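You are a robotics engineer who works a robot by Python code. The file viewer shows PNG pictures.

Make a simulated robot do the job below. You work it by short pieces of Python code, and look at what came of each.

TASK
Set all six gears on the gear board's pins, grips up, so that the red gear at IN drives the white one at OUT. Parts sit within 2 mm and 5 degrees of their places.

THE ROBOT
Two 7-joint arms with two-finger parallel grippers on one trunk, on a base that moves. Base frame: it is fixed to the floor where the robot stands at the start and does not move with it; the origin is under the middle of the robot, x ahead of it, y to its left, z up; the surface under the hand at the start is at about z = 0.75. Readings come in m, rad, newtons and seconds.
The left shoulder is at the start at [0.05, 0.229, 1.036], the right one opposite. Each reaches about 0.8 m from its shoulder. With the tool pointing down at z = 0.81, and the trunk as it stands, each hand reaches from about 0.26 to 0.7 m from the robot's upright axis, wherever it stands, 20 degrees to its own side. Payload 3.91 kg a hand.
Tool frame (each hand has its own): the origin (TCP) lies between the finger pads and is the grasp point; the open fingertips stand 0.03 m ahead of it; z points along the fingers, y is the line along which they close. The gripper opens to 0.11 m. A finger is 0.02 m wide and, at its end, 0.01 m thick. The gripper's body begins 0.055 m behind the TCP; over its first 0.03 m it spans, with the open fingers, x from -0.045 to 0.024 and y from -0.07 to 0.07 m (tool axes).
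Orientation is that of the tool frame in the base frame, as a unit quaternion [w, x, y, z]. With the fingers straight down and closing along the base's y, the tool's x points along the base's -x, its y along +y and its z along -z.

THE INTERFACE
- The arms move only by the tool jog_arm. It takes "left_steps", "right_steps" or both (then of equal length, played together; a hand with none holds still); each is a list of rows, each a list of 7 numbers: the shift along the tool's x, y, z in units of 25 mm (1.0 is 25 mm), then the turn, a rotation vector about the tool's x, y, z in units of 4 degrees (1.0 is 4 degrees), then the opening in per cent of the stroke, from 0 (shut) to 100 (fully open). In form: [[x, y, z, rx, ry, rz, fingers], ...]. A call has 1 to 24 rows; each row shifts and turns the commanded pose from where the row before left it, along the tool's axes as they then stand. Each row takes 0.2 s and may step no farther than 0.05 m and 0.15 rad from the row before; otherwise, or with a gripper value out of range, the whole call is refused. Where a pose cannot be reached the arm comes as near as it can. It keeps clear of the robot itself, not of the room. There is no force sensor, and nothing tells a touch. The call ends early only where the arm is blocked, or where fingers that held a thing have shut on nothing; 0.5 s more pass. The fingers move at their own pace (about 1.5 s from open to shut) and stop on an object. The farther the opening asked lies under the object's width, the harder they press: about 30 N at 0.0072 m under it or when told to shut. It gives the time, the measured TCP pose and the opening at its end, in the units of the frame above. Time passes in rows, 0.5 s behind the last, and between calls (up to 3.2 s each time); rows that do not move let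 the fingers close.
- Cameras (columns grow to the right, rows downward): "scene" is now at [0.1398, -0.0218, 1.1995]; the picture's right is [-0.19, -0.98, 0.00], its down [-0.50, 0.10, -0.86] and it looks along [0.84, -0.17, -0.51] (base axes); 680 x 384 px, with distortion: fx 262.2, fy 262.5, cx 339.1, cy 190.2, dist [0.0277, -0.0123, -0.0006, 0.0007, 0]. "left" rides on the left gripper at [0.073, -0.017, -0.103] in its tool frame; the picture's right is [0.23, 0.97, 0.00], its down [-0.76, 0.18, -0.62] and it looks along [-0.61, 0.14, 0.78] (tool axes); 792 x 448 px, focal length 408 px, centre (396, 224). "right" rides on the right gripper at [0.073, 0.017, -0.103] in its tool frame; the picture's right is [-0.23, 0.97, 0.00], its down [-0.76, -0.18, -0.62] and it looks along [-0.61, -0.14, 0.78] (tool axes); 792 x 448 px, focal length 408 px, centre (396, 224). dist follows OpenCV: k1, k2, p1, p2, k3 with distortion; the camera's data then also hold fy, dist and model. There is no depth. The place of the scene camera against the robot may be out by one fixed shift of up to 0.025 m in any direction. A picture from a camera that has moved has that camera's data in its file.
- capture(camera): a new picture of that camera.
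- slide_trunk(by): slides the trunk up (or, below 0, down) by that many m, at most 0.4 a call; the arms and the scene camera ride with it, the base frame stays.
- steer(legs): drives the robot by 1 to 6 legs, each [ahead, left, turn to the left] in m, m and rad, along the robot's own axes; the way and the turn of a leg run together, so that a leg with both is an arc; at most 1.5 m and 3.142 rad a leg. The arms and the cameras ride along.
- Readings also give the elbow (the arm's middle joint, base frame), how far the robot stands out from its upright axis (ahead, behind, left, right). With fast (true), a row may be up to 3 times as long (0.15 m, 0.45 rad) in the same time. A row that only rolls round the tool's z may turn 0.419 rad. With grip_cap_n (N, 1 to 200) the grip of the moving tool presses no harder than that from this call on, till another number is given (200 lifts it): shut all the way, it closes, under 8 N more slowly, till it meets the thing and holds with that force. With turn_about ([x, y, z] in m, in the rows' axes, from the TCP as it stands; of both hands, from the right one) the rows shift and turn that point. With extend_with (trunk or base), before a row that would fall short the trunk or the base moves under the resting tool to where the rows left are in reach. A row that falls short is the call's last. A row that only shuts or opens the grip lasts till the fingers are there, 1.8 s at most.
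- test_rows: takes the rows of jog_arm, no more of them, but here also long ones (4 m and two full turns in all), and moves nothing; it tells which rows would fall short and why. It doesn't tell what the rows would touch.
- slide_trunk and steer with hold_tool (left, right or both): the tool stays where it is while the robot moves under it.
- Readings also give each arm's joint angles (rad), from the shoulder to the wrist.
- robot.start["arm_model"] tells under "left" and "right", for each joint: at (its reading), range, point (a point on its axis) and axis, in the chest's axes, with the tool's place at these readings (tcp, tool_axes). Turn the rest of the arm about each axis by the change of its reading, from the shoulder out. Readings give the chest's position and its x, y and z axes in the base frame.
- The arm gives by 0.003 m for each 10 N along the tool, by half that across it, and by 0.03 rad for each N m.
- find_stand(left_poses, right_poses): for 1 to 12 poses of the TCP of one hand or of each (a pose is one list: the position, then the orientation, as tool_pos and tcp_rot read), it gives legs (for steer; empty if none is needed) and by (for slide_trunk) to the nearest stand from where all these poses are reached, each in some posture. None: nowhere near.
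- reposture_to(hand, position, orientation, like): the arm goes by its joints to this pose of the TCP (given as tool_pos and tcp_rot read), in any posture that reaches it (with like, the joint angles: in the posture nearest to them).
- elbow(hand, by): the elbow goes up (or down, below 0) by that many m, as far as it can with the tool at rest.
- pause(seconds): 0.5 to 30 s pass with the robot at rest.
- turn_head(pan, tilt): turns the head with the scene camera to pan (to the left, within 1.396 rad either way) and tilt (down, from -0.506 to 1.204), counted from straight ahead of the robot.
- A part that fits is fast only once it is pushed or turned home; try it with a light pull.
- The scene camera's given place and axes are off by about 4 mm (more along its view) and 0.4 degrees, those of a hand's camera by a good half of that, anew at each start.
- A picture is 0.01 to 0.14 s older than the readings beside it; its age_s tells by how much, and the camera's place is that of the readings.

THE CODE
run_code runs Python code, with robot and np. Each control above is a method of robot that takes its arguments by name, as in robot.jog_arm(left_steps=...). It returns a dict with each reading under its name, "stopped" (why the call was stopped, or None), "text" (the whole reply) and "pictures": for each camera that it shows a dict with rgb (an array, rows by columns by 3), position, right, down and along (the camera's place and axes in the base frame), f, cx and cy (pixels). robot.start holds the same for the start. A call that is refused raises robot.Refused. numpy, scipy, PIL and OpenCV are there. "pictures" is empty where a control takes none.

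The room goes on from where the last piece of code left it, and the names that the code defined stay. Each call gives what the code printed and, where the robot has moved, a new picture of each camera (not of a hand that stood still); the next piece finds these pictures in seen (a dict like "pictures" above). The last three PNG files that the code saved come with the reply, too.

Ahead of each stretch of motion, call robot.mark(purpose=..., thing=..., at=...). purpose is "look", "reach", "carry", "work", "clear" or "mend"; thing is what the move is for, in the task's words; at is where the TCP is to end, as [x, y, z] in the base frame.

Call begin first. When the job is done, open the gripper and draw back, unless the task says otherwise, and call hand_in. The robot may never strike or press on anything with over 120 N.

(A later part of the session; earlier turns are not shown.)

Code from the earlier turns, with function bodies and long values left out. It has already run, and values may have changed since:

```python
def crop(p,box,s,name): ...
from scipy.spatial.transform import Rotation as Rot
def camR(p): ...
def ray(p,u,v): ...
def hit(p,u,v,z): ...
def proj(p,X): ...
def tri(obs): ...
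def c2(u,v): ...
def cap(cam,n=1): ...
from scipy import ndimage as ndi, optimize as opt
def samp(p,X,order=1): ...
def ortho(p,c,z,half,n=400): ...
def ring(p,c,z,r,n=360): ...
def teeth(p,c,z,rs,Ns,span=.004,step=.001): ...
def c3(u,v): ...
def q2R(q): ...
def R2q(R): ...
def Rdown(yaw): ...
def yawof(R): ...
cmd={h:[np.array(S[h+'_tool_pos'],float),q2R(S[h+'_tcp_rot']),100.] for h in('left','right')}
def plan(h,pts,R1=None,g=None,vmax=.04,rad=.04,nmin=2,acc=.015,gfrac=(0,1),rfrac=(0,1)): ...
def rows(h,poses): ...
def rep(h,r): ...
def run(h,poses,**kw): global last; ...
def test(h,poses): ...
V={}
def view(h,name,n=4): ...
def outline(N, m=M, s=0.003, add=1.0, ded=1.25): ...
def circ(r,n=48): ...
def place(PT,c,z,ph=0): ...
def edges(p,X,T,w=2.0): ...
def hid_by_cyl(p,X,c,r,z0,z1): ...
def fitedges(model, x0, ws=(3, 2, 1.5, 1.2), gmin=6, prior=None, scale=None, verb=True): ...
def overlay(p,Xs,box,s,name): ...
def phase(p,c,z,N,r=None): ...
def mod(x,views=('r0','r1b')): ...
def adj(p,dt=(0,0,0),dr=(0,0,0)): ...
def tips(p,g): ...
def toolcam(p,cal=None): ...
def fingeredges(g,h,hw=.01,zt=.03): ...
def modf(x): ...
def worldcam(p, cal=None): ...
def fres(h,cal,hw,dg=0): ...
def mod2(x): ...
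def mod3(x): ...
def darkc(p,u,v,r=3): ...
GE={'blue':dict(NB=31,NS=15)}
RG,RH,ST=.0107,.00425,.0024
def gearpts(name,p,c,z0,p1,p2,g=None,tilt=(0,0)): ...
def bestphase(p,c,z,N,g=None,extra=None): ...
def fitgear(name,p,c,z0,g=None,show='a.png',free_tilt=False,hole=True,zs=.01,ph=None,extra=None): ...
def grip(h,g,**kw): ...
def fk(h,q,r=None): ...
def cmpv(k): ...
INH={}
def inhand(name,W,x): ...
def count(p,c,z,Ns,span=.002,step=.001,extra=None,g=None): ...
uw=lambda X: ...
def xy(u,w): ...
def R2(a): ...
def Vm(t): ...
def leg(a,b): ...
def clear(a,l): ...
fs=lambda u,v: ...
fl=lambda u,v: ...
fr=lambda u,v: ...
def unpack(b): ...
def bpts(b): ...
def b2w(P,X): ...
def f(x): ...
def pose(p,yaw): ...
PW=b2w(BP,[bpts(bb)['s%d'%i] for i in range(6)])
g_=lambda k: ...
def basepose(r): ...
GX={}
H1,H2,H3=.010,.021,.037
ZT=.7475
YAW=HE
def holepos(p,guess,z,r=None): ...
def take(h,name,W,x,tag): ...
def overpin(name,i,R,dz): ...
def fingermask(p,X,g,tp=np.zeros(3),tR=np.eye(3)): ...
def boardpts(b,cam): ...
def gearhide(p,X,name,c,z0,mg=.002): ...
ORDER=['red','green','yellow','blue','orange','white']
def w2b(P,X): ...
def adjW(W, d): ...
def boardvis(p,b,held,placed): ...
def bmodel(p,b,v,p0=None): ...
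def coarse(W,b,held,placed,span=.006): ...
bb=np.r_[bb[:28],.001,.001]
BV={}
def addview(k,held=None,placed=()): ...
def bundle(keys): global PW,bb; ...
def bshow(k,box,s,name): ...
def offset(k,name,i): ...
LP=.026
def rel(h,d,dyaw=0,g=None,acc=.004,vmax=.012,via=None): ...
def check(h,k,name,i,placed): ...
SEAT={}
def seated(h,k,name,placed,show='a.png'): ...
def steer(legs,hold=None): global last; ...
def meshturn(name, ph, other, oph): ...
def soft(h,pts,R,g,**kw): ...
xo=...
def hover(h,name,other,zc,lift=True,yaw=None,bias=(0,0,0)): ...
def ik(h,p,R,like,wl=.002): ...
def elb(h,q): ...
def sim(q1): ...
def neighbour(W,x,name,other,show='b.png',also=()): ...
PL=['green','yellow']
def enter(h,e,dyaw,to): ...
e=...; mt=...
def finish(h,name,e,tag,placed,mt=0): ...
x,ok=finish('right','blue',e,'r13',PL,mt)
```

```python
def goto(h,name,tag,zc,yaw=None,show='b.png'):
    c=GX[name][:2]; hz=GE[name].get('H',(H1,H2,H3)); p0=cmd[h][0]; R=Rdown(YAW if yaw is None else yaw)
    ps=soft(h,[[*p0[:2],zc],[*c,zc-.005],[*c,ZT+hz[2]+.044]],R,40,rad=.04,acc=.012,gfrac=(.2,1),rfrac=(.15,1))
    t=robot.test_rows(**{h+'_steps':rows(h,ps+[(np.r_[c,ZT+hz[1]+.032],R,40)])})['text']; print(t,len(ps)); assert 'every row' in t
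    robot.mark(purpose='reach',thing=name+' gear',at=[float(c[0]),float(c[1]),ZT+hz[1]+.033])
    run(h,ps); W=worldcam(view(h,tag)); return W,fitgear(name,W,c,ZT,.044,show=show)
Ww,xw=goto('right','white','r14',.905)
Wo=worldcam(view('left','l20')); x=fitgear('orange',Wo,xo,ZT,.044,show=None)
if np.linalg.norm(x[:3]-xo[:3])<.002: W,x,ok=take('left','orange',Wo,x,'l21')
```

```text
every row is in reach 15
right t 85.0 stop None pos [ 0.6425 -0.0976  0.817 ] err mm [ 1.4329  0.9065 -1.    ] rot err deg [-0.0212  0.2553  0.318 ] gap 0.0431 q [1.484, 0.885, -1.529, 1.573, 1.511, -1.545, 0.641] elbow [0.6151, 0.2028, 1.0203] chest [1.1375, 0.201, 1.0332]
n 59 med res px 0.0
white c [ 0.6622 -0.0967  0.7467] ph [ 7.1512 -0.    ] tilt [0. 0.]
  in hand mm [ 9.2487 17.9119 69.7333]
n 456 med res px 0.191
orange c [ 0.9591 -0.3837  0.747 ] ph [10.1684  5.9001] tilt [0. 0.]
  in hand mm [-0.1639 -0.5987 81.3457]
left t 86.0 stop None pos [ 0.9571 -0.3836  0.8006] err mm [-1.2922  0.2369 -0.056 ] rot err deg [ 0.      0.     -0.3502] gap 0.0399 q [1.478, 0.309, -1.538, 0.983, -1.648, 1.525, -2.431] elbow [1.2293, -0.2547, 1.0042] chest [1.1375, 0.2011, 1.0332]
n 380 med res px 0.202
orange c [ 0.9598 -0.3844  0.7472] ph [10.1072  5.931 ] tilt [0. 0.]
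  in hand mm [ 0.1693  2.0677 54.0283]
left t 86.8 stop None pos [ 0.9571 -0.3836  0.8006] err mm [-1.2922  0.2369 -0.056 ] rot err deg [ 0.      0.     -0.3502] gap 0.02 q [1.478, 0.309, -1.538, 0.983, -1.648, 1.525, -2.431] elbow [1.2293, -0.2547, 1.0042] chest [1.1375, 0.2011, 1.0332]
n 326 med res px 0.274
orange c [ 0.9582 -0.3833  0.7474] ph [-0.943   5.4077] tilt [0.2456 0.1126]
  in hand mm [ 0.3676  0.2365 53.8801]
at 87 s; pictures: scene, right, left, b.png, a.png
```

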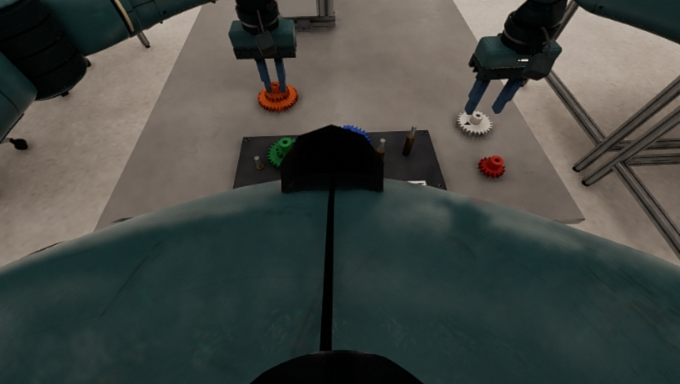

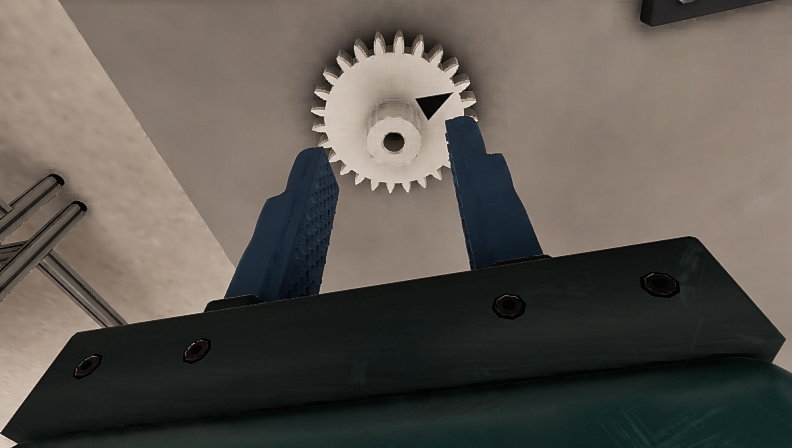

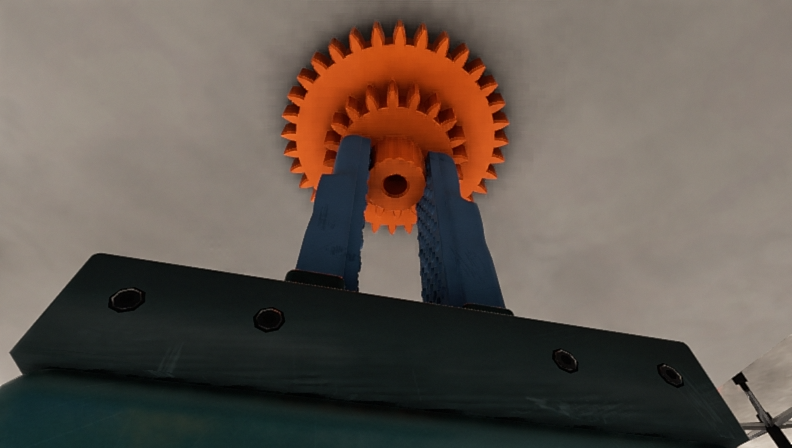

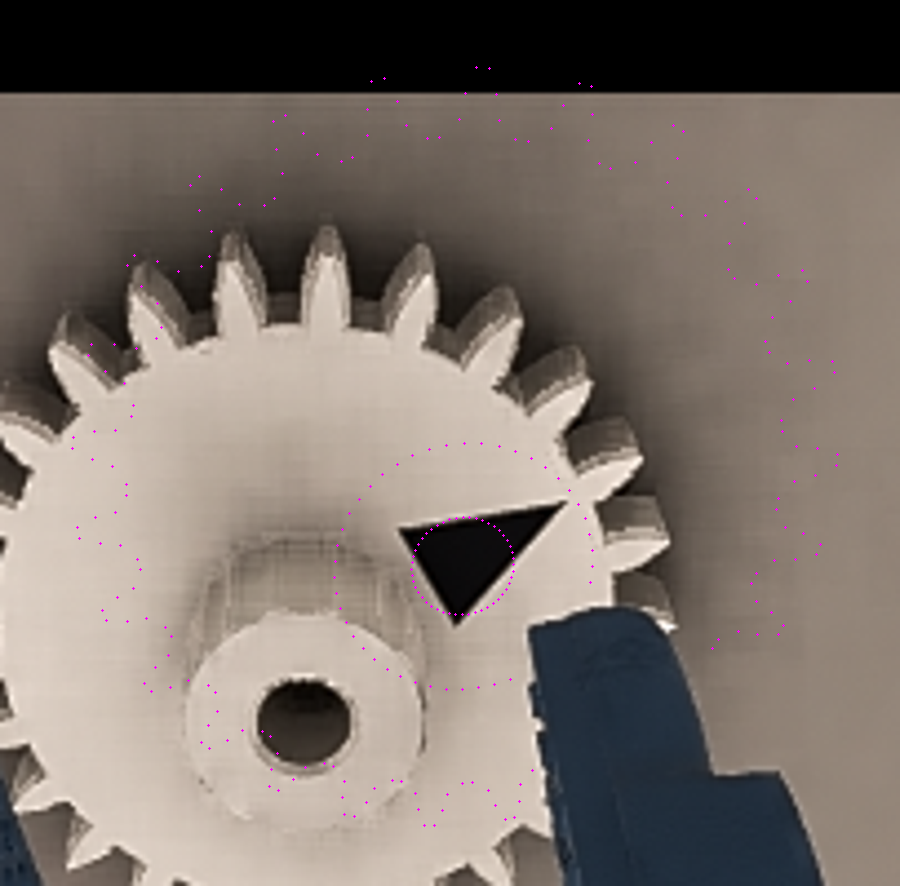

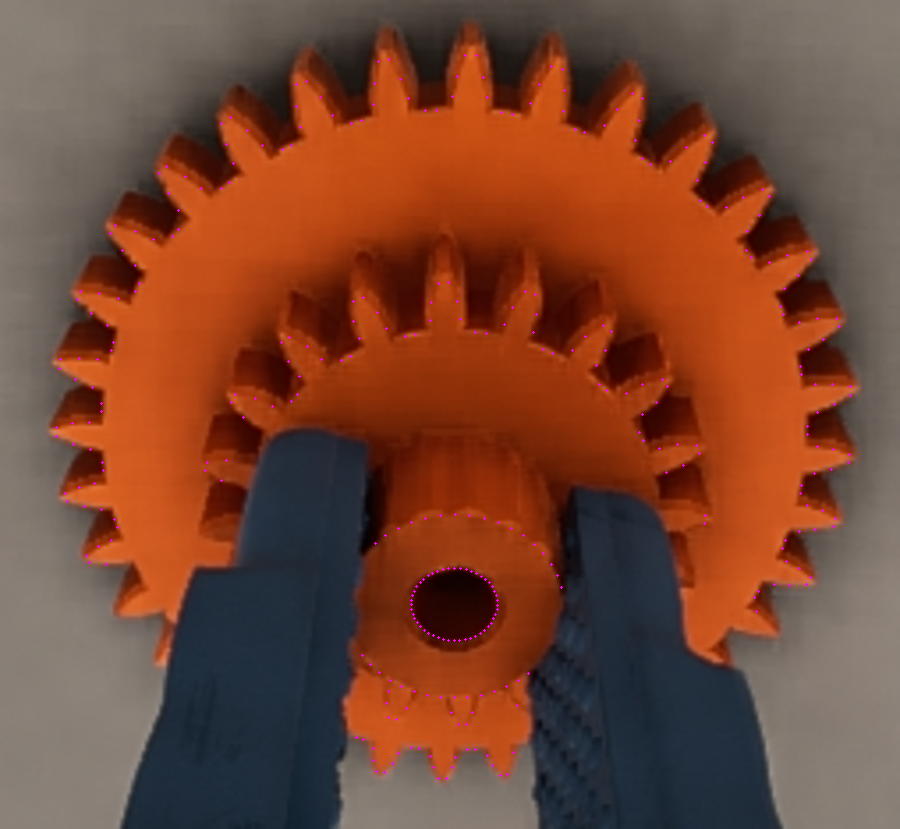

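```python
def holepos(p,guess,z,r=None):
    X=np.r_[guess[:2],z]; u,v=proj(p,X)[0].round().astype(int); k=p['f']/((X-p['position'])@camR(p)[:,2]); r=int(.008*k); s=RH*k/1.45
    im=np.log(p['rgbf'].max(2)+15); a=ndi.gaussian_filter(im,s,order=(2,0)); b=ndi.gaussian_filter(im,s,order=(0,2)); c=ndi.gaussian_filter(im,s,order=(1,1))
    e=(a+b)/2-np.sqrt(((a-b)/2)**2+c*c); v0,u0=max(v-r,0),max(u-r,0); w=e[v0:v+r+1,u0:u+r+1]; j=np.unravel_index(w.argmax(),w.shape)
    return hit(p,u0+j[1],v0+j[0],z)
xw=fitgear('white',Ww,GX['white'],ZT,.044,show=None)
bundle(['l1','l2','l5','l9','l15','l17','r9b','r10','r13b'])
PL=['green','yellow','blue']
if hover('left','orange','blue',.918):
    e,W,x=check('left','l22','orange',4,PL); bshow('l22',(0,0,792,300),2,'a.png'); mt=neighbour(W,x,'orange','blue')
```

```text
n 252 med res px 0.15
white c [ 0.6426 -0.0992  0.7468] ph [ 5.1636 -0.    ] tilt [-0.  0.]
  in hand mm [-1.9884  1.6599 69.6893]
n 2401 med res px 0.13
{'L': np.float64(0.36889174959886173), 'W': np.float64(0.14867453724156285), 'lab': array([[0.0244, 0.0589],
       [0.1289, 0.2404],
       [0.2911, 0.3359]]), 'lb': array([0.0052, 0.0256]), 'pin': array([[0.0425, 0.0711],
       [0.0927, 0.0935],
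       [0.1486, 0.0661],
       [0.2027, 0.0948],
       [0.2587, 0.0699],
       [0.3129, 0.0896]]), 'h0': np.float64(0.0024882944234990902), 'dh': np.float64(0.010922620659073455), 'lp': np.float64(0.025606930351322377), 'rs': np.float64(0.006939152309950953), 'rp': np.float64(0.004066297182212211), 't': np.float64(0.008)} [0.0013 0.0014] slack 0.003490723147314469 gaps [54.9769 62.2899 61.2844 61.2451 57.6376]
l1 [-0.8313  0.7769 -0.3109] [0.1205 0.0009 0.1042]
l2 [ 0.028   0.403  -1.9526] [-0.0224  0.0374  0.2984]
l5 [-0.9155  0.673  -0.8038] [-0.0348 -0.0905  0.3946]
l9 [-1.7139  0.3664 -0.9274] [-0.0419 -0.1469  0.3436]
l15 [-1.0369  0.0137 -0.7481] [-0.047  -0.0392  0.3128]
l17 [-0.8825  0.2585 -0.4412] [ 0.0149 -0.0278  0.3094]
r9b [-1.7486 -2.0025  0.5747] [ 0.0625 -0.085   0.4395]
r10 [ 0.27   -1.2544  1.3104] [ 0.1833 -0.0425  0.4377]
r13b [-0.3534 -0.6163  0.7611] [0.0927 0.0262 0.4024]
every row is in reach 15 2.3941285982720206
left t 90.3 stop None pos [ 0.8723 -0.1122  0.8767] err mm [ 1.0244  0.5833 -1.1542] rot err deg [-0.1318 -0.2199 -0.424 ] gap 0.02 q [1.597, 0.04, -1.494, 1.534, -1.548, 1.651, -1.567] elbow [1.152, -0.2222, 1.0443] chest [1.1375, 0.201, 1.0332]
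n 222 med res px 0.135
l22 shift mm [-1.4626  0.3198 -0.7909] turn deg [-0.0869 -0.0687  0.4643]
n 317 med res px 0.264
orange c [ 0.8721 -0.1117  0.8228] ph [1.8245 8.228 ] tilt [ 0.0975 -0.1764]
  in hand mm [ 0.3376  0.2539 53.9579]
bore - seat mm [ 0.4649  0.8002 30.8529] tool axes [  0.9144   0.2689 -30.8521] tool tilt deg [ 0.304  -0.1555]
n 158 med res px 0.043
blue c [ 0.9098 -0.1604  0.7811] ph [ 4.8378 20.9602] tilt [0. 0.]
  in hand mm [-27.9172  54.6722  96.065 ]
 neighbour off [-0.2644 -0.1555 -0.0002] was [ 4.7918 20.9773]
mesh turn -0.044622303763319465 by memory -0.05215394686950648
at 90 s; pictures: scene, left, a.png, b.png
```

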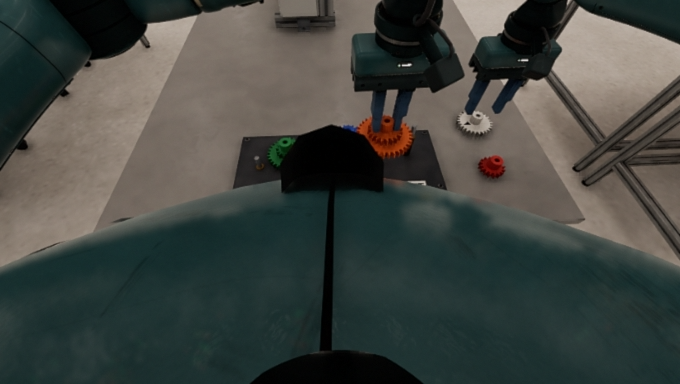

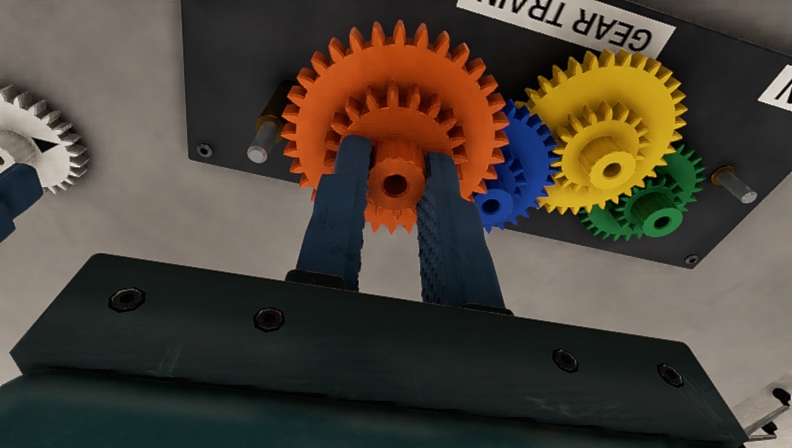

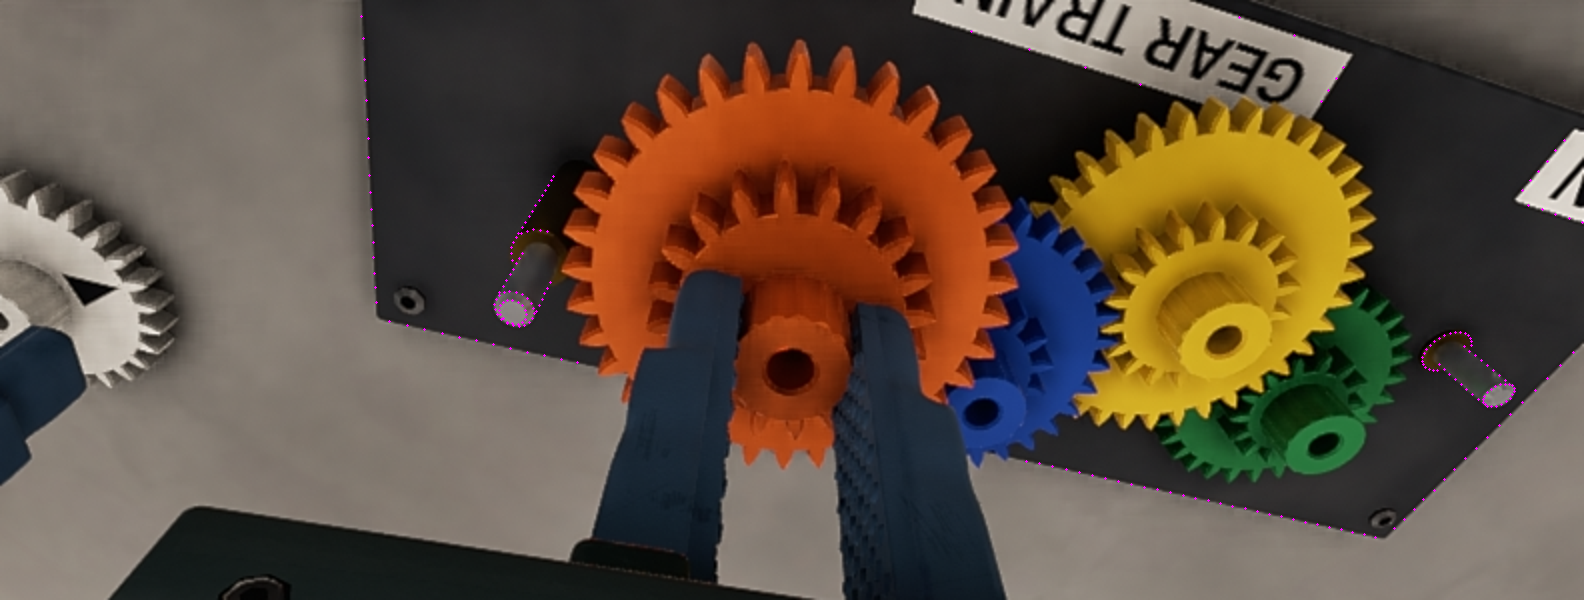

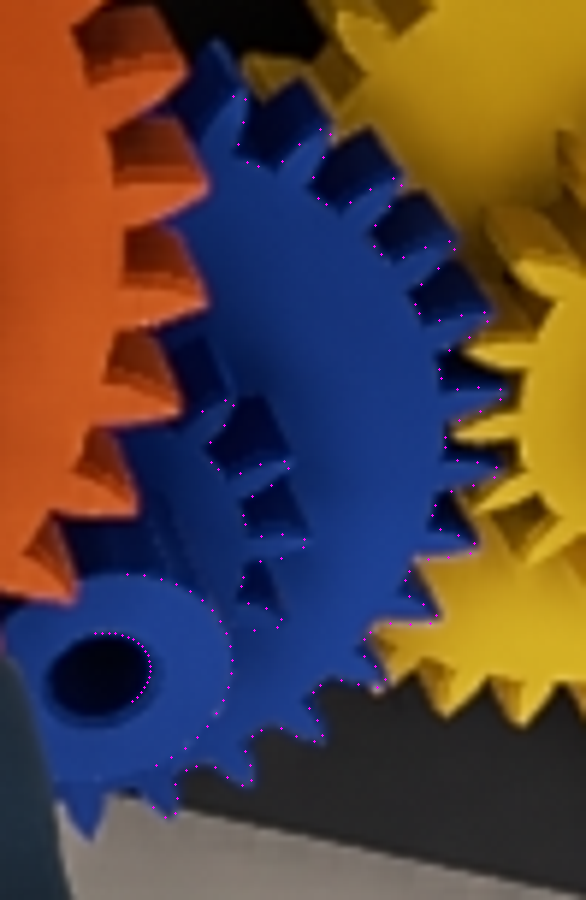

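```python
enter('left',e,0,.019); e,W,x=check('left','l23','orange',4,PL); mt=meshturn('orange',x[3:5],'blue',SEAT['blue'][3:5]); print(np.degrees(mt))
ok=False
if e[2]<.022 and np.linalg.norm(e[:2])<.001 and abs(mt)<.015:
    x,ok=finish('left','orange',e,'l24',PL,mt)
print(ok)
```

```text
left t 91.4 stop None pos [ 0.8722 -0.1127  0.8662] err mm [1.3196 0.7635 0.1988] rot err deg [-0.0967 -0.0616 -0.424 ] gap 0.02 q [1.58, 0.04, -1.511, 1.532, -1.566, 1.634, -1.569] elbow [1.151, -0.2235, 1.0369] chest [1.1374, 0.201, 1.0332]
n 174 med res px 0.597
l23 shift mm [-0.  0. -0.] turn deg [0. 0. 0.]
n 324 med res px 0.283
orange c [ 0.8723 -0.1123  0.8123] ph [1.4103 7.812 ] tilt [ 0.1698 -0.03  ]
  in hand mm [ 0.3399  0.2755 53.9705]
bore - seat mm [ 0.671   0.2216 20.3296] tool axes [  0.479    0.5672 -20.3283] tool tilt deg [ 0.131  -0.0869]
0.3620706644551528
left t 92.8 stop None pos [ 0.8725 -0.1123  0.8462] err mm [2.0893 1.3187 1.0283] rot err deg [ 0.2822 -0.2275 -0.1179] gap 0.02 q [1.548, 0.04, -1.536, 1.527, -1.59, 1.606, -1.567] elbow [1.149, -0.2212, 1.0274] chest [1.1385, 0.2007, 1.0332]
n 205 med res px 0.158
l24a shift mm [-1.3635  0.1045 -0.3042] turn deg [-0.0623 -0.1578  0.3621]
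n 319 med res px 0.286
orange c [ 0.8713 -0.1126  0.7924] ph [2.2717 8.6039] tilt [ 0.2936 -0.1597]
  in hand mm [ 0.373   0.2375 53.8214]
bore - seat mm [-0.3888 -0.018   0.4561] tool axes [-0.1747 -0.3446 -0.4585] tool tilt deg [0.3503 0.1421]
left t 93.3 stop None pos [ 0.8708 -0.1133  0.845 ] err mm [ 0.3893  0.3187 -0.1717] rot err deg [-0.1929 -0.1238 -0.2762] gap 0.0398 q [1.55, 0.038, -1.539, 1.527, -1.597, 1.602, -1.564] elbow [1.1513, -0.2247, 1.0263] chest [1.1381, 0.2007, 1.0332]
n 176 med res px 0.166
l24b shift mm [-2.3268 -0.1695  0.1371] turn deg [-0.1186 -0.0679  0.4448]
n 379 med res px 0.306
orange c [ 0.8713 -0.1127  0.7922] ph [2.2328 8.5555] tilt [0.0317 0.0511]
  in hand mm [ 1.6706  1.9172 53.8896]
off seat mm [-0.3863 -0.1301  0.1921]
True
at 93 s; pictures: scene, left, a.png
```

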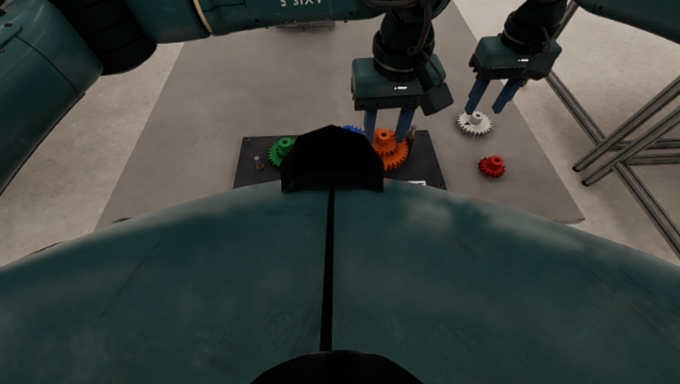

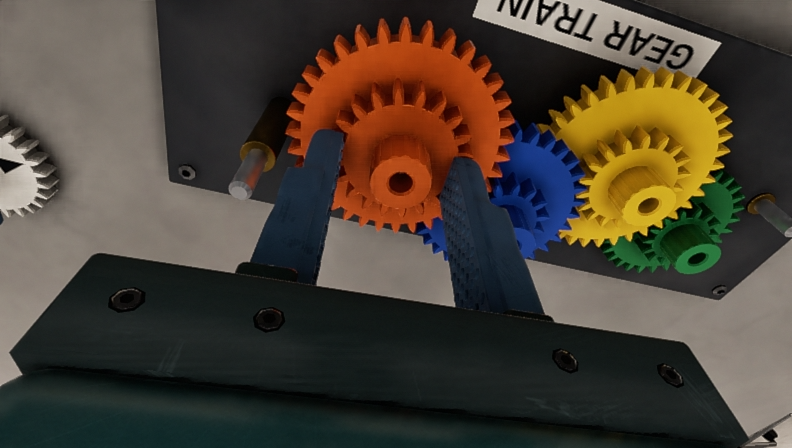

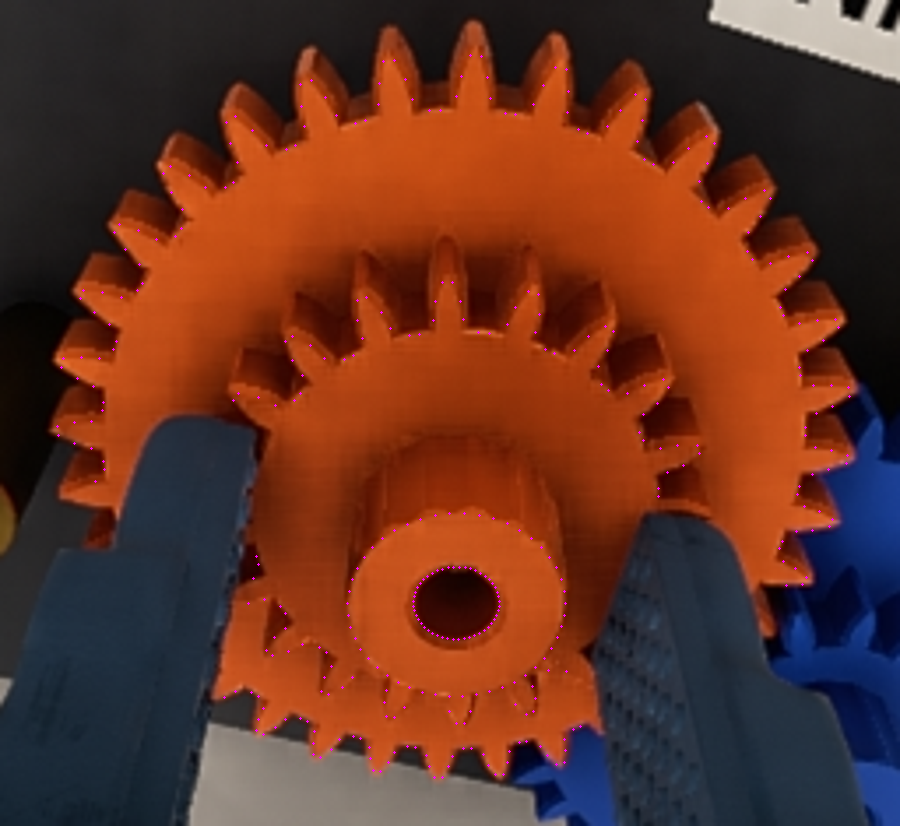

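```python
_coarse=coarse
def coarse(*a,**k): return _coarse(*a,**k)+np.array([1e-4,1e-4,1e-4,0,0,.001])
p0=cmd['left'][0]; PK=np.r_[xy(.78,.07),.985]
ps=plan('left',[[*p0[:2],.95],PK],Rdown(YAW-np.radians(10)),100,rad=.05,acc=.012,vmax=.045,gfrac=(.15,1),rfrac=(.15,1))
t=robot.test_rows(left_steps=rows('left',ps))['text']; print(t,len(ps)); assert 'every row' in t
robot.mark(purpose='clear',thing='orange gear',at=[float(v) for v in PK]); run('left',ps)
Ww=worldcam(view('right','r15')); x=fitgear('white',Ww,xw,ZT,.044,show=None)
if np.linalg.norm(x[:3]-xw[:3])<.002: W,x,ok=take('right','white',Ww,x,'r16')
```

```text
every row is in reach 16
left t 97.0 stop None pos [ 1.3054 -0.2722  0.9851] err mm [-0.4686 -0.8329  0.1   ] rot err deg [-0.2042  0.1546 -0.0452] gap 0.1089 q [1.754, 1.459, -1.265, 2.068, -1.306, 1.983, -2.606] elbow [1.5492, -0.1535, 1.0483] chest [1.1391, 0.1999, 1.0336]
n 246 med res px 0.149
white c [ 0.6425 -0.0992  0.7467] ph [ 5.2633 -0.    ] tilt [-0.  0.]
  in hand mm [-2.0432  1.4948 69.901 ]
right t 97.9 stop None pos [ 0.6425 -0.1006  0.7907] err mm [ 1.1244  0.4182 -0.3992] rot err deg [-0.0595  0.0979 -0.0948] gap 0.0402 q [1.433, 0.867, -1.541, 1.548, 1.48, -1.494, 0.642] elbow [0.6159, 0.1993, 1.0028] chest [1.1392, 0.1999, 1.0336]
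n 193 med res px 0.08
white c [ 0.6423 -0.0993  0.7465] ph [5.5569 0.    ] tilt [-0. -0.]
  in hand mm [ 1.1347 -0.5698 43.4699]
right t 98.7 stop None pos [ 0.6427 -0.1007  0.7908] err mm [ 1.3244  0.3182 -0.2992] rot err deg [-0.0595  0.0979 -0.0948] gap 0.0199 q [1.433, 0.866, -1.541, 1.548, 1.48, -1.494, 0.642] elbow [0.6159, 0.1993, 1.0028] chest [1.1392, 0.1999, 1.0336]
n 183 med res px 0.235
white c [ 0.6429 -0.0996  0.7464] ph [5.925 0.   ] tilt [-0.2682 -0.0051]
  in hand mm [ 1.1479 -0.1784 43.5926]
at 99 s; pictures: scene, right, left, a.png
```

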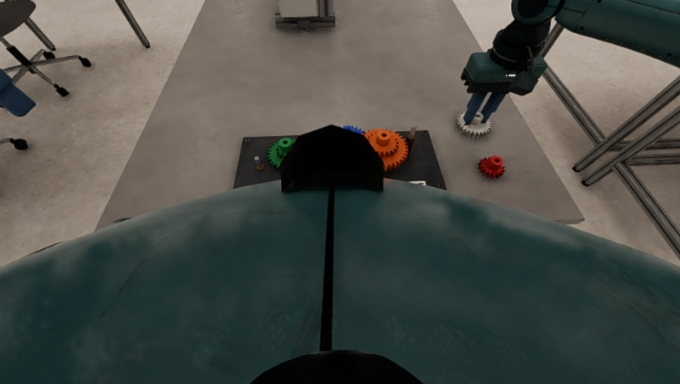

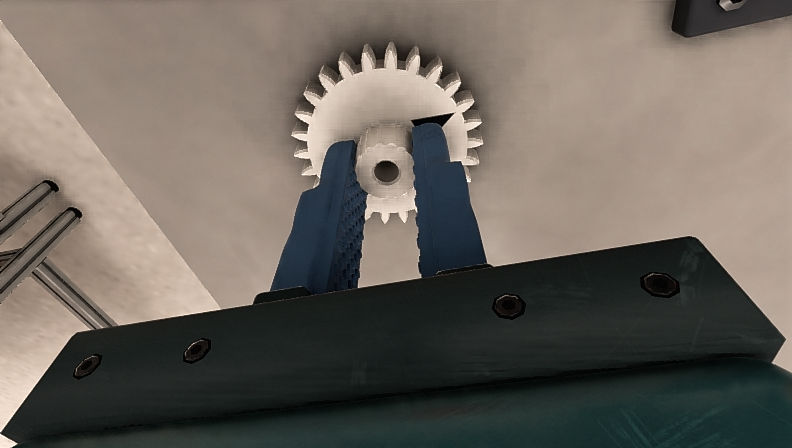

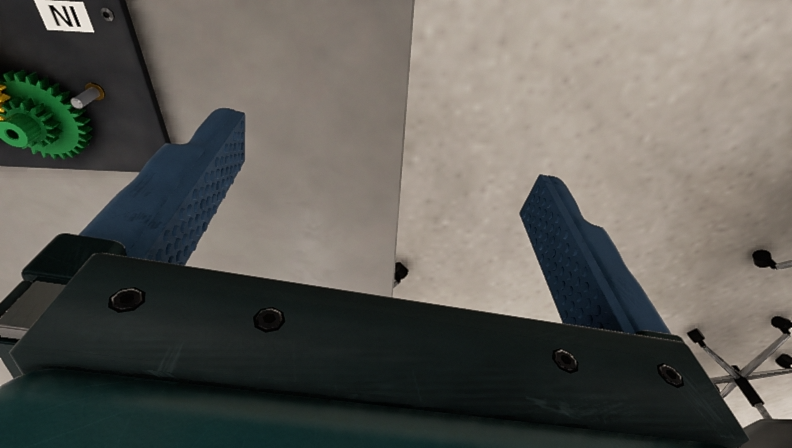

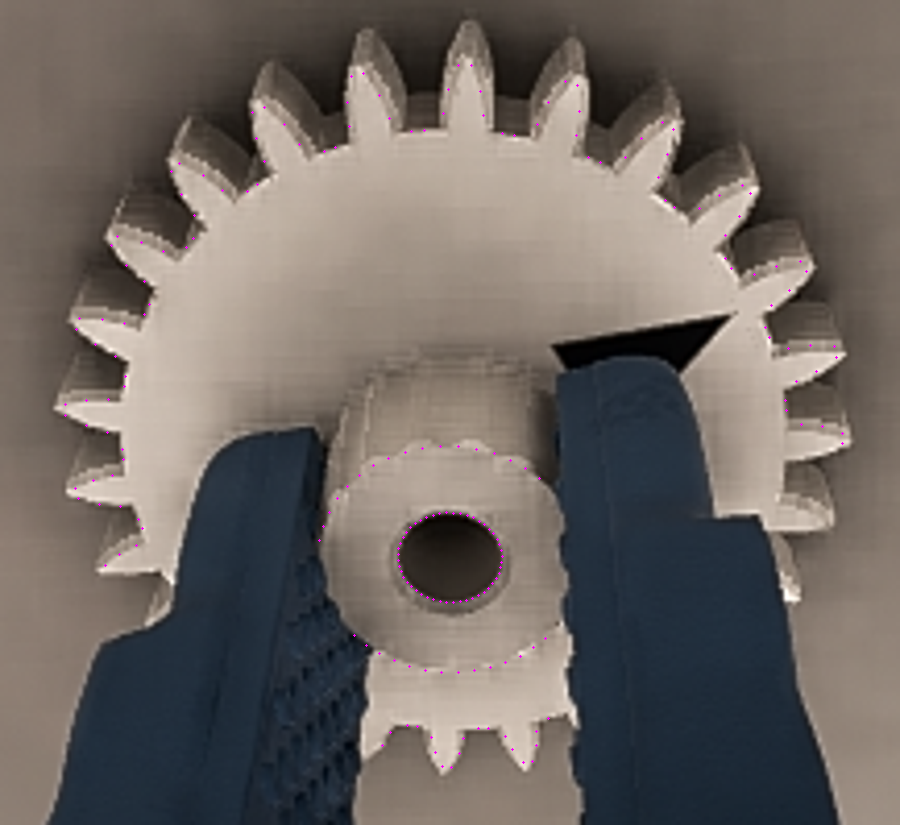

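```python
_addview=addview
def gvis(W,n,held,placed):
    g=W['read'][W['hand']+'_finger_gap']; c=PW[ORDER.index(n)]
    def ex(X):
        uv=proj(W,X); h=(uv[:,0]<4)|(uv[:,1]<4)|(uv[:,0]>787)|(uv[:,1]>443)
        if held: cb=W['ep']+W['eR']@INH[held]['d']; h|=gearhide(W,X,held,cb,cb[2])
        for m in placed:
            if m!=n: q=PW[ORDER.index(m)]; h|=gearhide(W,X,m,q,q[2])
        return h
    return ex,g
def addview(k,held=None,placed=(),skip=()):
    W1=_addview(k,held,placed); W=BV[k]['W']; d=BV[k]['d']; v=boardvis(W1,bb,held,placed); gs=[];ph=[];vs=[]
    for n in placed:
        if n not in SEAT or n in skip: continue
        ex,g=gvis(W1,n,held,placed); c=PW[ORDER.index(n)]; G=GE[n]; hz=G.get('H',(H1,H2,H3))
        p=[bestphase(W1,c,c[2]+hz[0],G['NB'],g,ex)[0],bestphase(W1,c,c[2]+hz[1],G['NS'],g,ex)[0] if G['NS'] else 0]
        vv=[o[3]&~ex(o[1]) for o in gearpts(n,W1,c,c[2],*p,g)]
        if sum(a.sum() for a in vv)>60: gs.append(n);ph+=p+[0,0];vs.append(vv)
    if not gs: return W1
    def md(x):
        p=adjW(W,x[:6]); out=[bmodel(p,bb,v,W)]
        for i,n in enumerate(gs):
            c=PW[ORDER.index(n)]; y=x[6+4*i:10+4*i]; out+=[o[:3]+[a] for o,a in zip(gearpts(n,p,c[:2]+y[2:],c[2],y[0],y[1]),vs[i])]
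        return out
    x0=np.r_[d,ph]
    x=fitedges(md,x0,ws=(2,1.5,1.2),gmin=4,prior=lambda x:np.r_[x[:3]/.008,x[3:6]/.008,(x[6:]-x0[6:]),np.repeat(x[6:].reshape(-1,4)[:,2:].ravel()/.0003*.3,10)])
    BV[k]['d']=x[:6]; print(k,'with gears',gs,x[:3]*1e3,np.degrees(x[3:6]),(x[6:].reshape(-1,4)[:,2:]*1e3).round(2).tolist()); return adjW(W,x[:6])
PL=['green','yellow','blue','orange']
if hover('right','white','orange',.918):
    e,W,x=check('right','r17','white',5,PL); bshow('r17',(0,0,792,300),2,'a.png'); mt=neighbour(W,x,'white','orange')
```

```text
every row is in reach 13 -4.534898392689985
right t 101.6 stop None pos [ 0.8139 -0.1062  0.8779] err mm [-0.1015  0.2346 -0.5894] rot err deg [-0.0557  0.1002 -0.2795] gap 0.0199 q [1.587, 0.658, -1.484, 1.88, 1.609, -1.658, 1.264] elbow [0.6408, 0.132, 1.0394] chest [1.1392, 0.1998, 1.0336]
n 27 med res px 0.064
r17 shift mm [-0.1003 -1.5952  0.5081] turn deg [ 0.0122 -0.0021  0.4956]
n 504 med res px 0.182
r17 with gears ['blue', 'orange'] [-0.4086 -1.4821  0.3658] [-0.0276 -0.2293  0.5548] [[0.14, -0.16], [-0.18, 0.02]]
n 175 med res px 0.224
white c [ 0.813  -0.1065  0.8336] ph [ 1.9027 -4.134 ] tilt [-0.3202 -0.1783]
  in hand mm [ 1.124  -0.1763 43.6344]
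bore - seat mm [-1.4611 -1.1099 30.7188] tool axes [ -1.7369  -0.5896 -30.7189] tool tilt deg [ 0.0891 -0.1106]
n 248 med res px 0.108
orange c [ 0.8715 -0.1125  0.792 ] ph [2.1913 8.8453] tilt [-0.  0.]
  in hand mm [26.6753 52.6733 85.3912]
 neighbour off [-0.1879  0.0104 -0.0128] was [2.2328 8.5555]
mesh turn -0.6052832632943775 by memory -0.38239076956613804
at 102 s; pictures: scene, right, a.png, b.png
```

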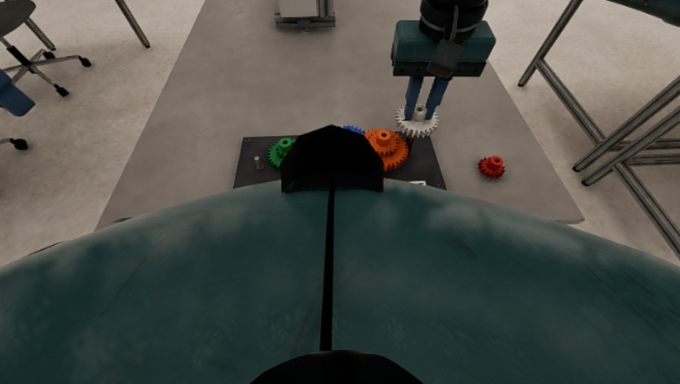

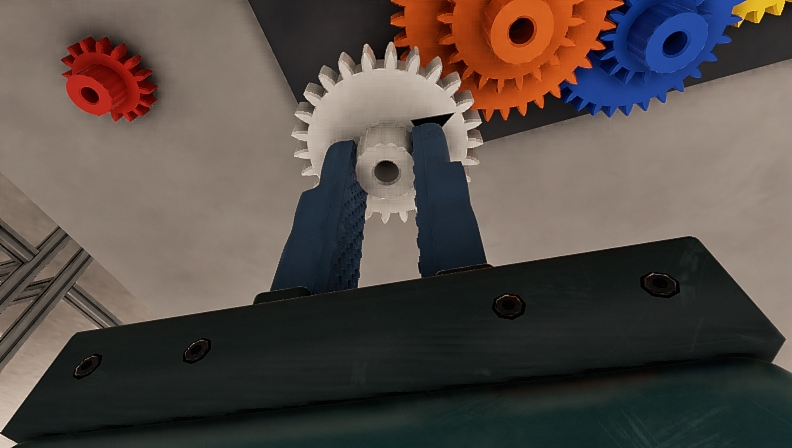

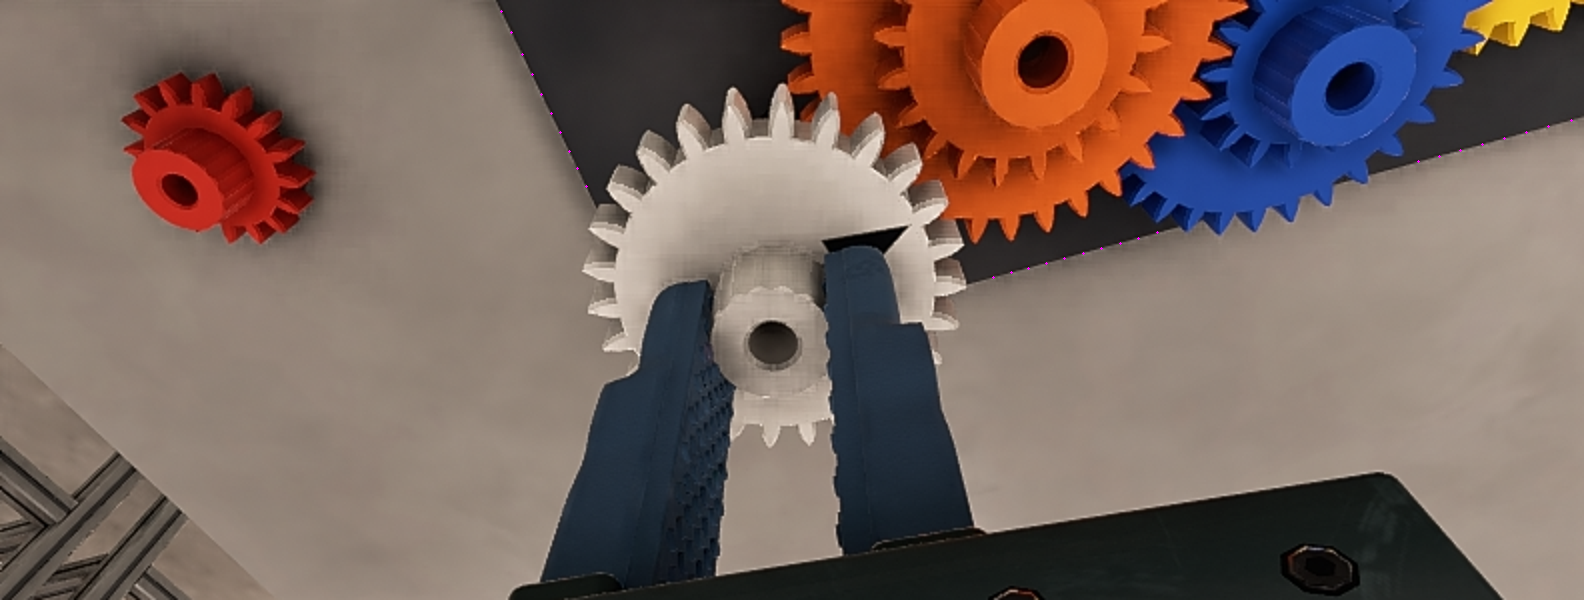

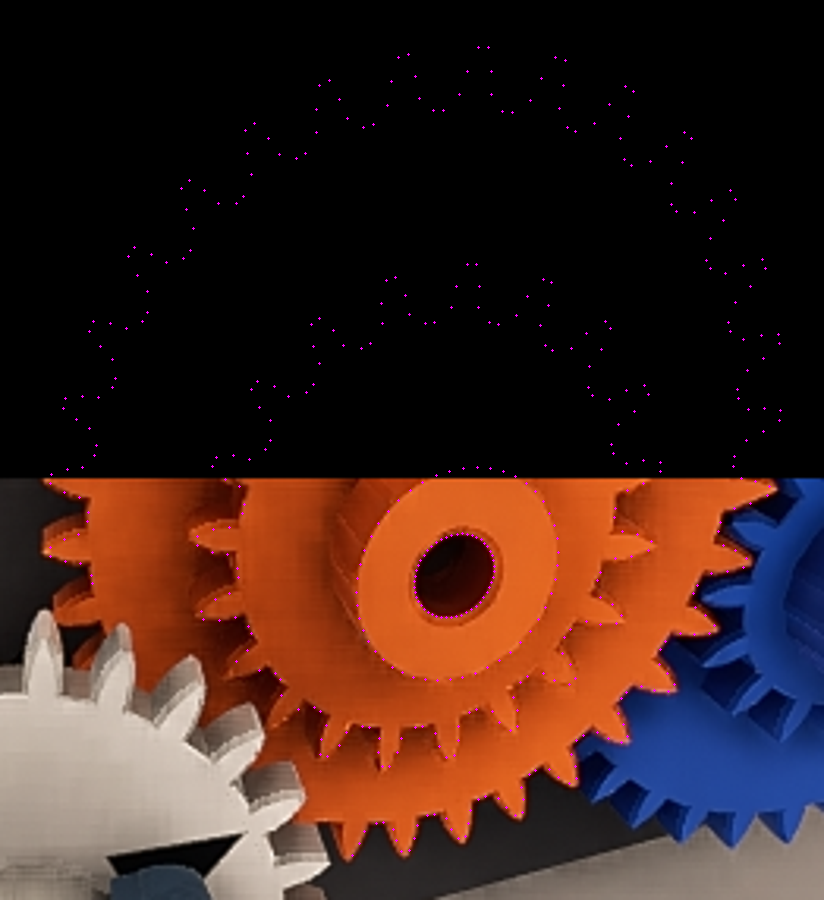

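```python
GX['red']=fitgear('red',worldcam(V['r17']),GX['red'],ZT,show=None,zs=.0002)
rel('right',[-.7*e[0],-.7*e[1],LP+.0018-e[2]],dyaw=np.radians(-.5))
e,W,x=check('right','r18','white',5,PL); ok=False
if np.linalg.norm(e[:2])<.0013:
    enter('right',e,0,.019); e,W,x=check('right','r19','white',5,PL); mt=meshturn('white',x[3:5],'orange',SEAT['orange'][3:5]); print(np.degrees(mt))
    if e[2]<.0215 and np.linalg.norm(e[:2])<.001 and abs(mt)<.02:
        x,ok=finish('right','white',e,'r20',PL,mt)
print(ok)
```

```text
n 184 med res px 0.077
red c [0.6972 0.0001 0.745 ] ph [ 9.817 -0.   ] tilt [0. 0.]
  in hand mm [  28.274  -154.4977  131.9871]
right t 102.4 stop None pos [ 0.8167 -0.1065  0.8754] err mm [ 1.6757 -0.8423 -0.1705] rot err deg [-0.0552  0.1004 -0.0908] gap 0.0199 q [1.583, 0.654, -1.485, 1.887, 1.604, -1.656, 1.283] elbow [0.637, 0.1329, 1.0371] chest [1.1392, 0.1998, 1.0336]
n 26 med res px 0.056
r18 shift mm [-0.392  -1.1602  0.6112] turn deg [0.0146 0.0223 0.4116]
n 514 med res px 0.189
r18 with gears ['blue', 'orange'] [-0.4328 -0.8473  0.8233] [-0.0553 -0.1525  0.4393] [[0.18, -0.14], [-0.14, 0.03]]
n 175 med res px 0.22
white c [ 0.816  -0.1056  0.8318] ph [ 1.4101 -4.6326] tilt [-0.3258 -0.1391]
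  in hand mm [ 1.1348 -0.168  43.6277]
bore - seat mm [ 1.5237 -0.2756 28.9322] tool axes [  0.5202   1.485  -28.9308] tool tilt deg [ 0.0206 -0.1469]
False
at 102 s; pictures: scene
```

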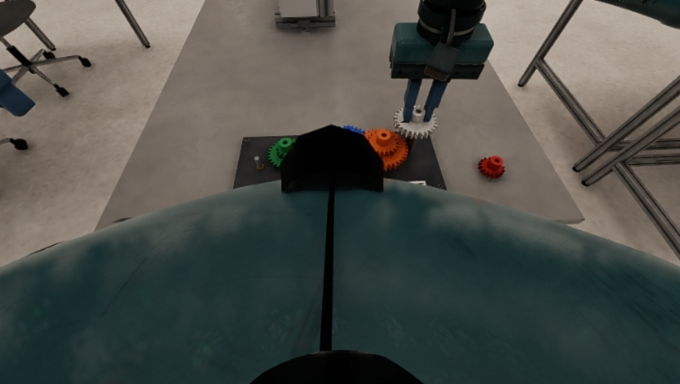

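```python
enter('right',e*[.85,.85,1],0,.0205); e,W,x=check('right','r19','white',5,PL); mt=meshturn('white',x[3:5],'orange',SEAT['orange'][3:5]); print(np.degrees(mt))
if e[2]<.0225 and np.linalg.norm(e[:2])<.001 and abs(mt)<.02:
    x,ok=finish('right','white',e,'r20',PL,mt)
print(ok)
```

```text
right t 103.6 stop None pos [ 0.8145 -0.105   0.8669] err mm [ 0.5765  0.4586 -0.2384] rot err deg [-0.0552  0.1004 -0.0908] gap 0.0196 q [1.567, 0.66, -1.494, 1.888, 1.588, -1.644, 1.278] elbow [0.6364, 0.136, 1.0351] chest [1.1391, 0.1998, 1.0336]
n 25 med res px 0.077
r19 shift mm [-0.0352 -2.9159  0.6191] turn deg [0.0148 0.0132 0.3871]
n 528 med res px 0.229
r19 with gears ['blue', 'orange'] [ 0.2151 -2.4509  1.3114] [-0.0435 -0.1934  0.4512] [[0.23, -0.19], [-0.15, -0.0]]
n 184 med res px 0.225
white c [ 0.8143 -0.1052  0.8235] ph [ 1.5513 -4.5871] tilt [-0.1905 -0.2882]
  in hand mm [ 1.1385 -0.1705 43.6825]
bore - seat mm [-0.1576  0.2112 20.6517] tool axes [  0.0997  -0.2054 -20.6521] tool tilt deg [ 0.1015 -0.0486]
-0.030981939094242836
right t 104.7 stop None pos [ 0.814  -0.1049  0.8473] err mm [-0.0338  0.7064  1.3133] rot err deg [ 0.0453  0.1556 -0.1603] gap 0.0196 q [1.529, 0.661, -1.513, 1.888, 1.548, -1.613, 1.274] elbow [0.6365, 0.1354, 1.0226] chest [1.1392, 0.1999, 1.0336]
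n 24 med res px 0.076
r20a shift mm [ 0.4671 -1.2541  0.1186] turn deg [ 0.0233 -0.0224  0.4118]
n 531 med res px 0.224
r20a with gears ['blue', 'orange'] [ 0.2137 -1.154  -0.0541] [-0.0101 -0.2713  0.4756] [[0.24, -0.22], [-0.13, 0.01]]
n 183 med res px 0.285
white c [ 0.8142 -0.1052  0.8029] ph [ 1.5358 -4.6344] tilt [-0.3953  0.0021]
  in hand mm [ 0.996  -0.2821 43.8473]
bore - seat mm [-0.2664  0.1334  0.0352] tool axes [-0.0288 -0.2965 -0.0359] tool tilt deg [0.161  0.0111]
right t 105.5 stop None pos [ 0.814  -0.1049  0.8468] err mm [-0.0338  0.7064  0.8133] rot err deg [ 0.0453  0.1556 -0.1603] gap 0.0398 q [1.529, 0.661, -1.513, 1.888, 1.548, -1.611, 1.274] elbow [0.6365, 0.1354, 1.0226] chest [1.1393, 0.1999, 1.0336]
n 20 med res px 0.079
r20b shift mm [ 0.4688 -1.3535  0.1415] turn deg [ 0.0222 -0.0105  0.4053]
n 540 med res px 0.221
r20b with gears ['blue', 'orange'] [ 0.1812 -1.2063 -0.135 ] [-0.0541 -0.2355  0.4578] [[0.18, -0.16], [-0.15, 0.07]]
n 210 med res px 0.295
white c [ 0.8139 -0.1051  0.8028] ph [1.0592 0.    ] tilt [-0.2746  0.5514]
  in hand mm [ 1.071  -0.5596 43.4511]
off seat mm [-0.5104  0.2762 -0.1314]
True
at 106 s; pictures: scene, right, a.png
```

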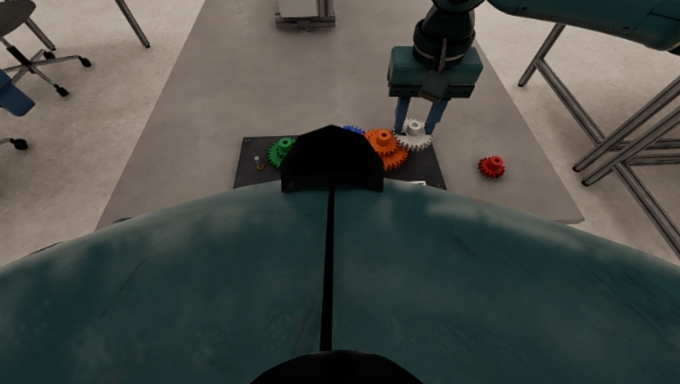

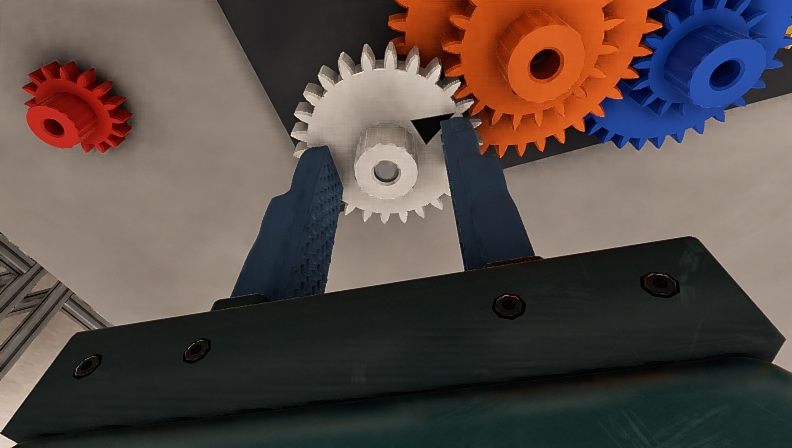

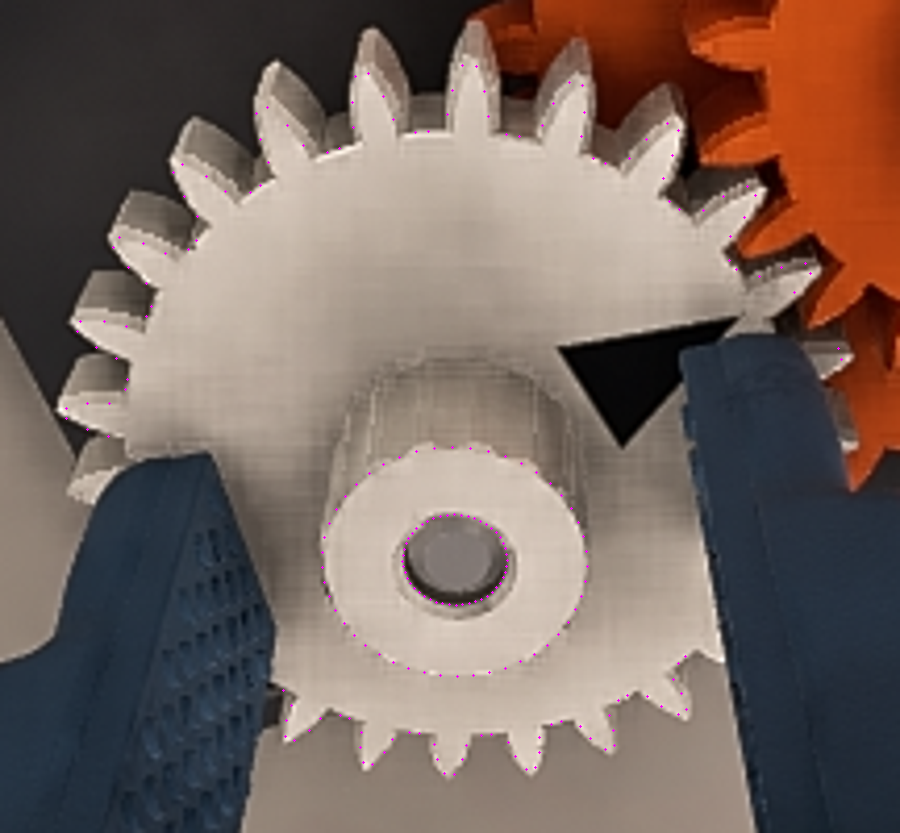

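```python
Wr,xr=goto('right','red','r21',.90,yaw=YAW-np.radians(8))
if np.linalg.norm(xr[:2]-GX['red'][:2])<.004: W,x,ok=take('right','red',Wr,xr,'r22')
```

```text
every row is in reach 11
right t 108.0 stop None pos [0.6971 0.0001 0.8176] err mm [-0.0569  0.0096 -0.4   ] rot err deg [ 0.0525 -0.1018  0.2599] gap 0.0428 q [1.428, 1.159, -1.496, 2.059, 1.494, -1.548, 0.993] elbow [0.6056, 0.2872, 1.0171] chest [1.1392, 0.1998, 1.0341]
n 191 med res px 0.113
red c [ 0.6977 -0.0011  0.746 ] ph [10.1001 -0.    ] tilt [-0.  0.]
  in hand mm [-1.094   1.9943 71.1469]
right t 109.1 stop None pos [ 0.6985 -0.001   0.7915] err mm [0.3145 0.9158 1.6485] rot err deg [ 0.0525 -0.1018  0.2599] gap 0.0398 q [1.44, 1.148, -1.588, 2.047, 1.461, -1.475, 0.998] elbow [0.605, 0.2861, 1.0125] chest [1.1373, 0.2002, 1.0309]
n 171 med res px 0.071
red c [ 0.698  -0.0007  0.7453] ph [10.4119  0.    ] tilt [-0.  0.]
  in hand mm [-0.6479  0.2978 44.9325]
right t 109.9 stop None pos [ 0.6985 -0.001   0.7916] err mm [0.3145 0.9158 1.7485] rot err deg [ 0.0525 -0.1018  0.2599] gap 0.0195 q [1.44, 1.148, -1.588, 2.047, 1.459, -1.475, 0.998] elbow [0.605, 0.2861, 1.0125] chest [1.1374, 0.2002, 1.0309]
n 110 med res px 0.15
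red c [0.6981 0.0004 0.7459] ph [11.0694  0.    ] tilt [ 0.6584 -0.8677]
  in hand mm [ 0.3117 -0.2304 44.3793]
at 110 s; pictures: scene, right, b.png, a.png
```

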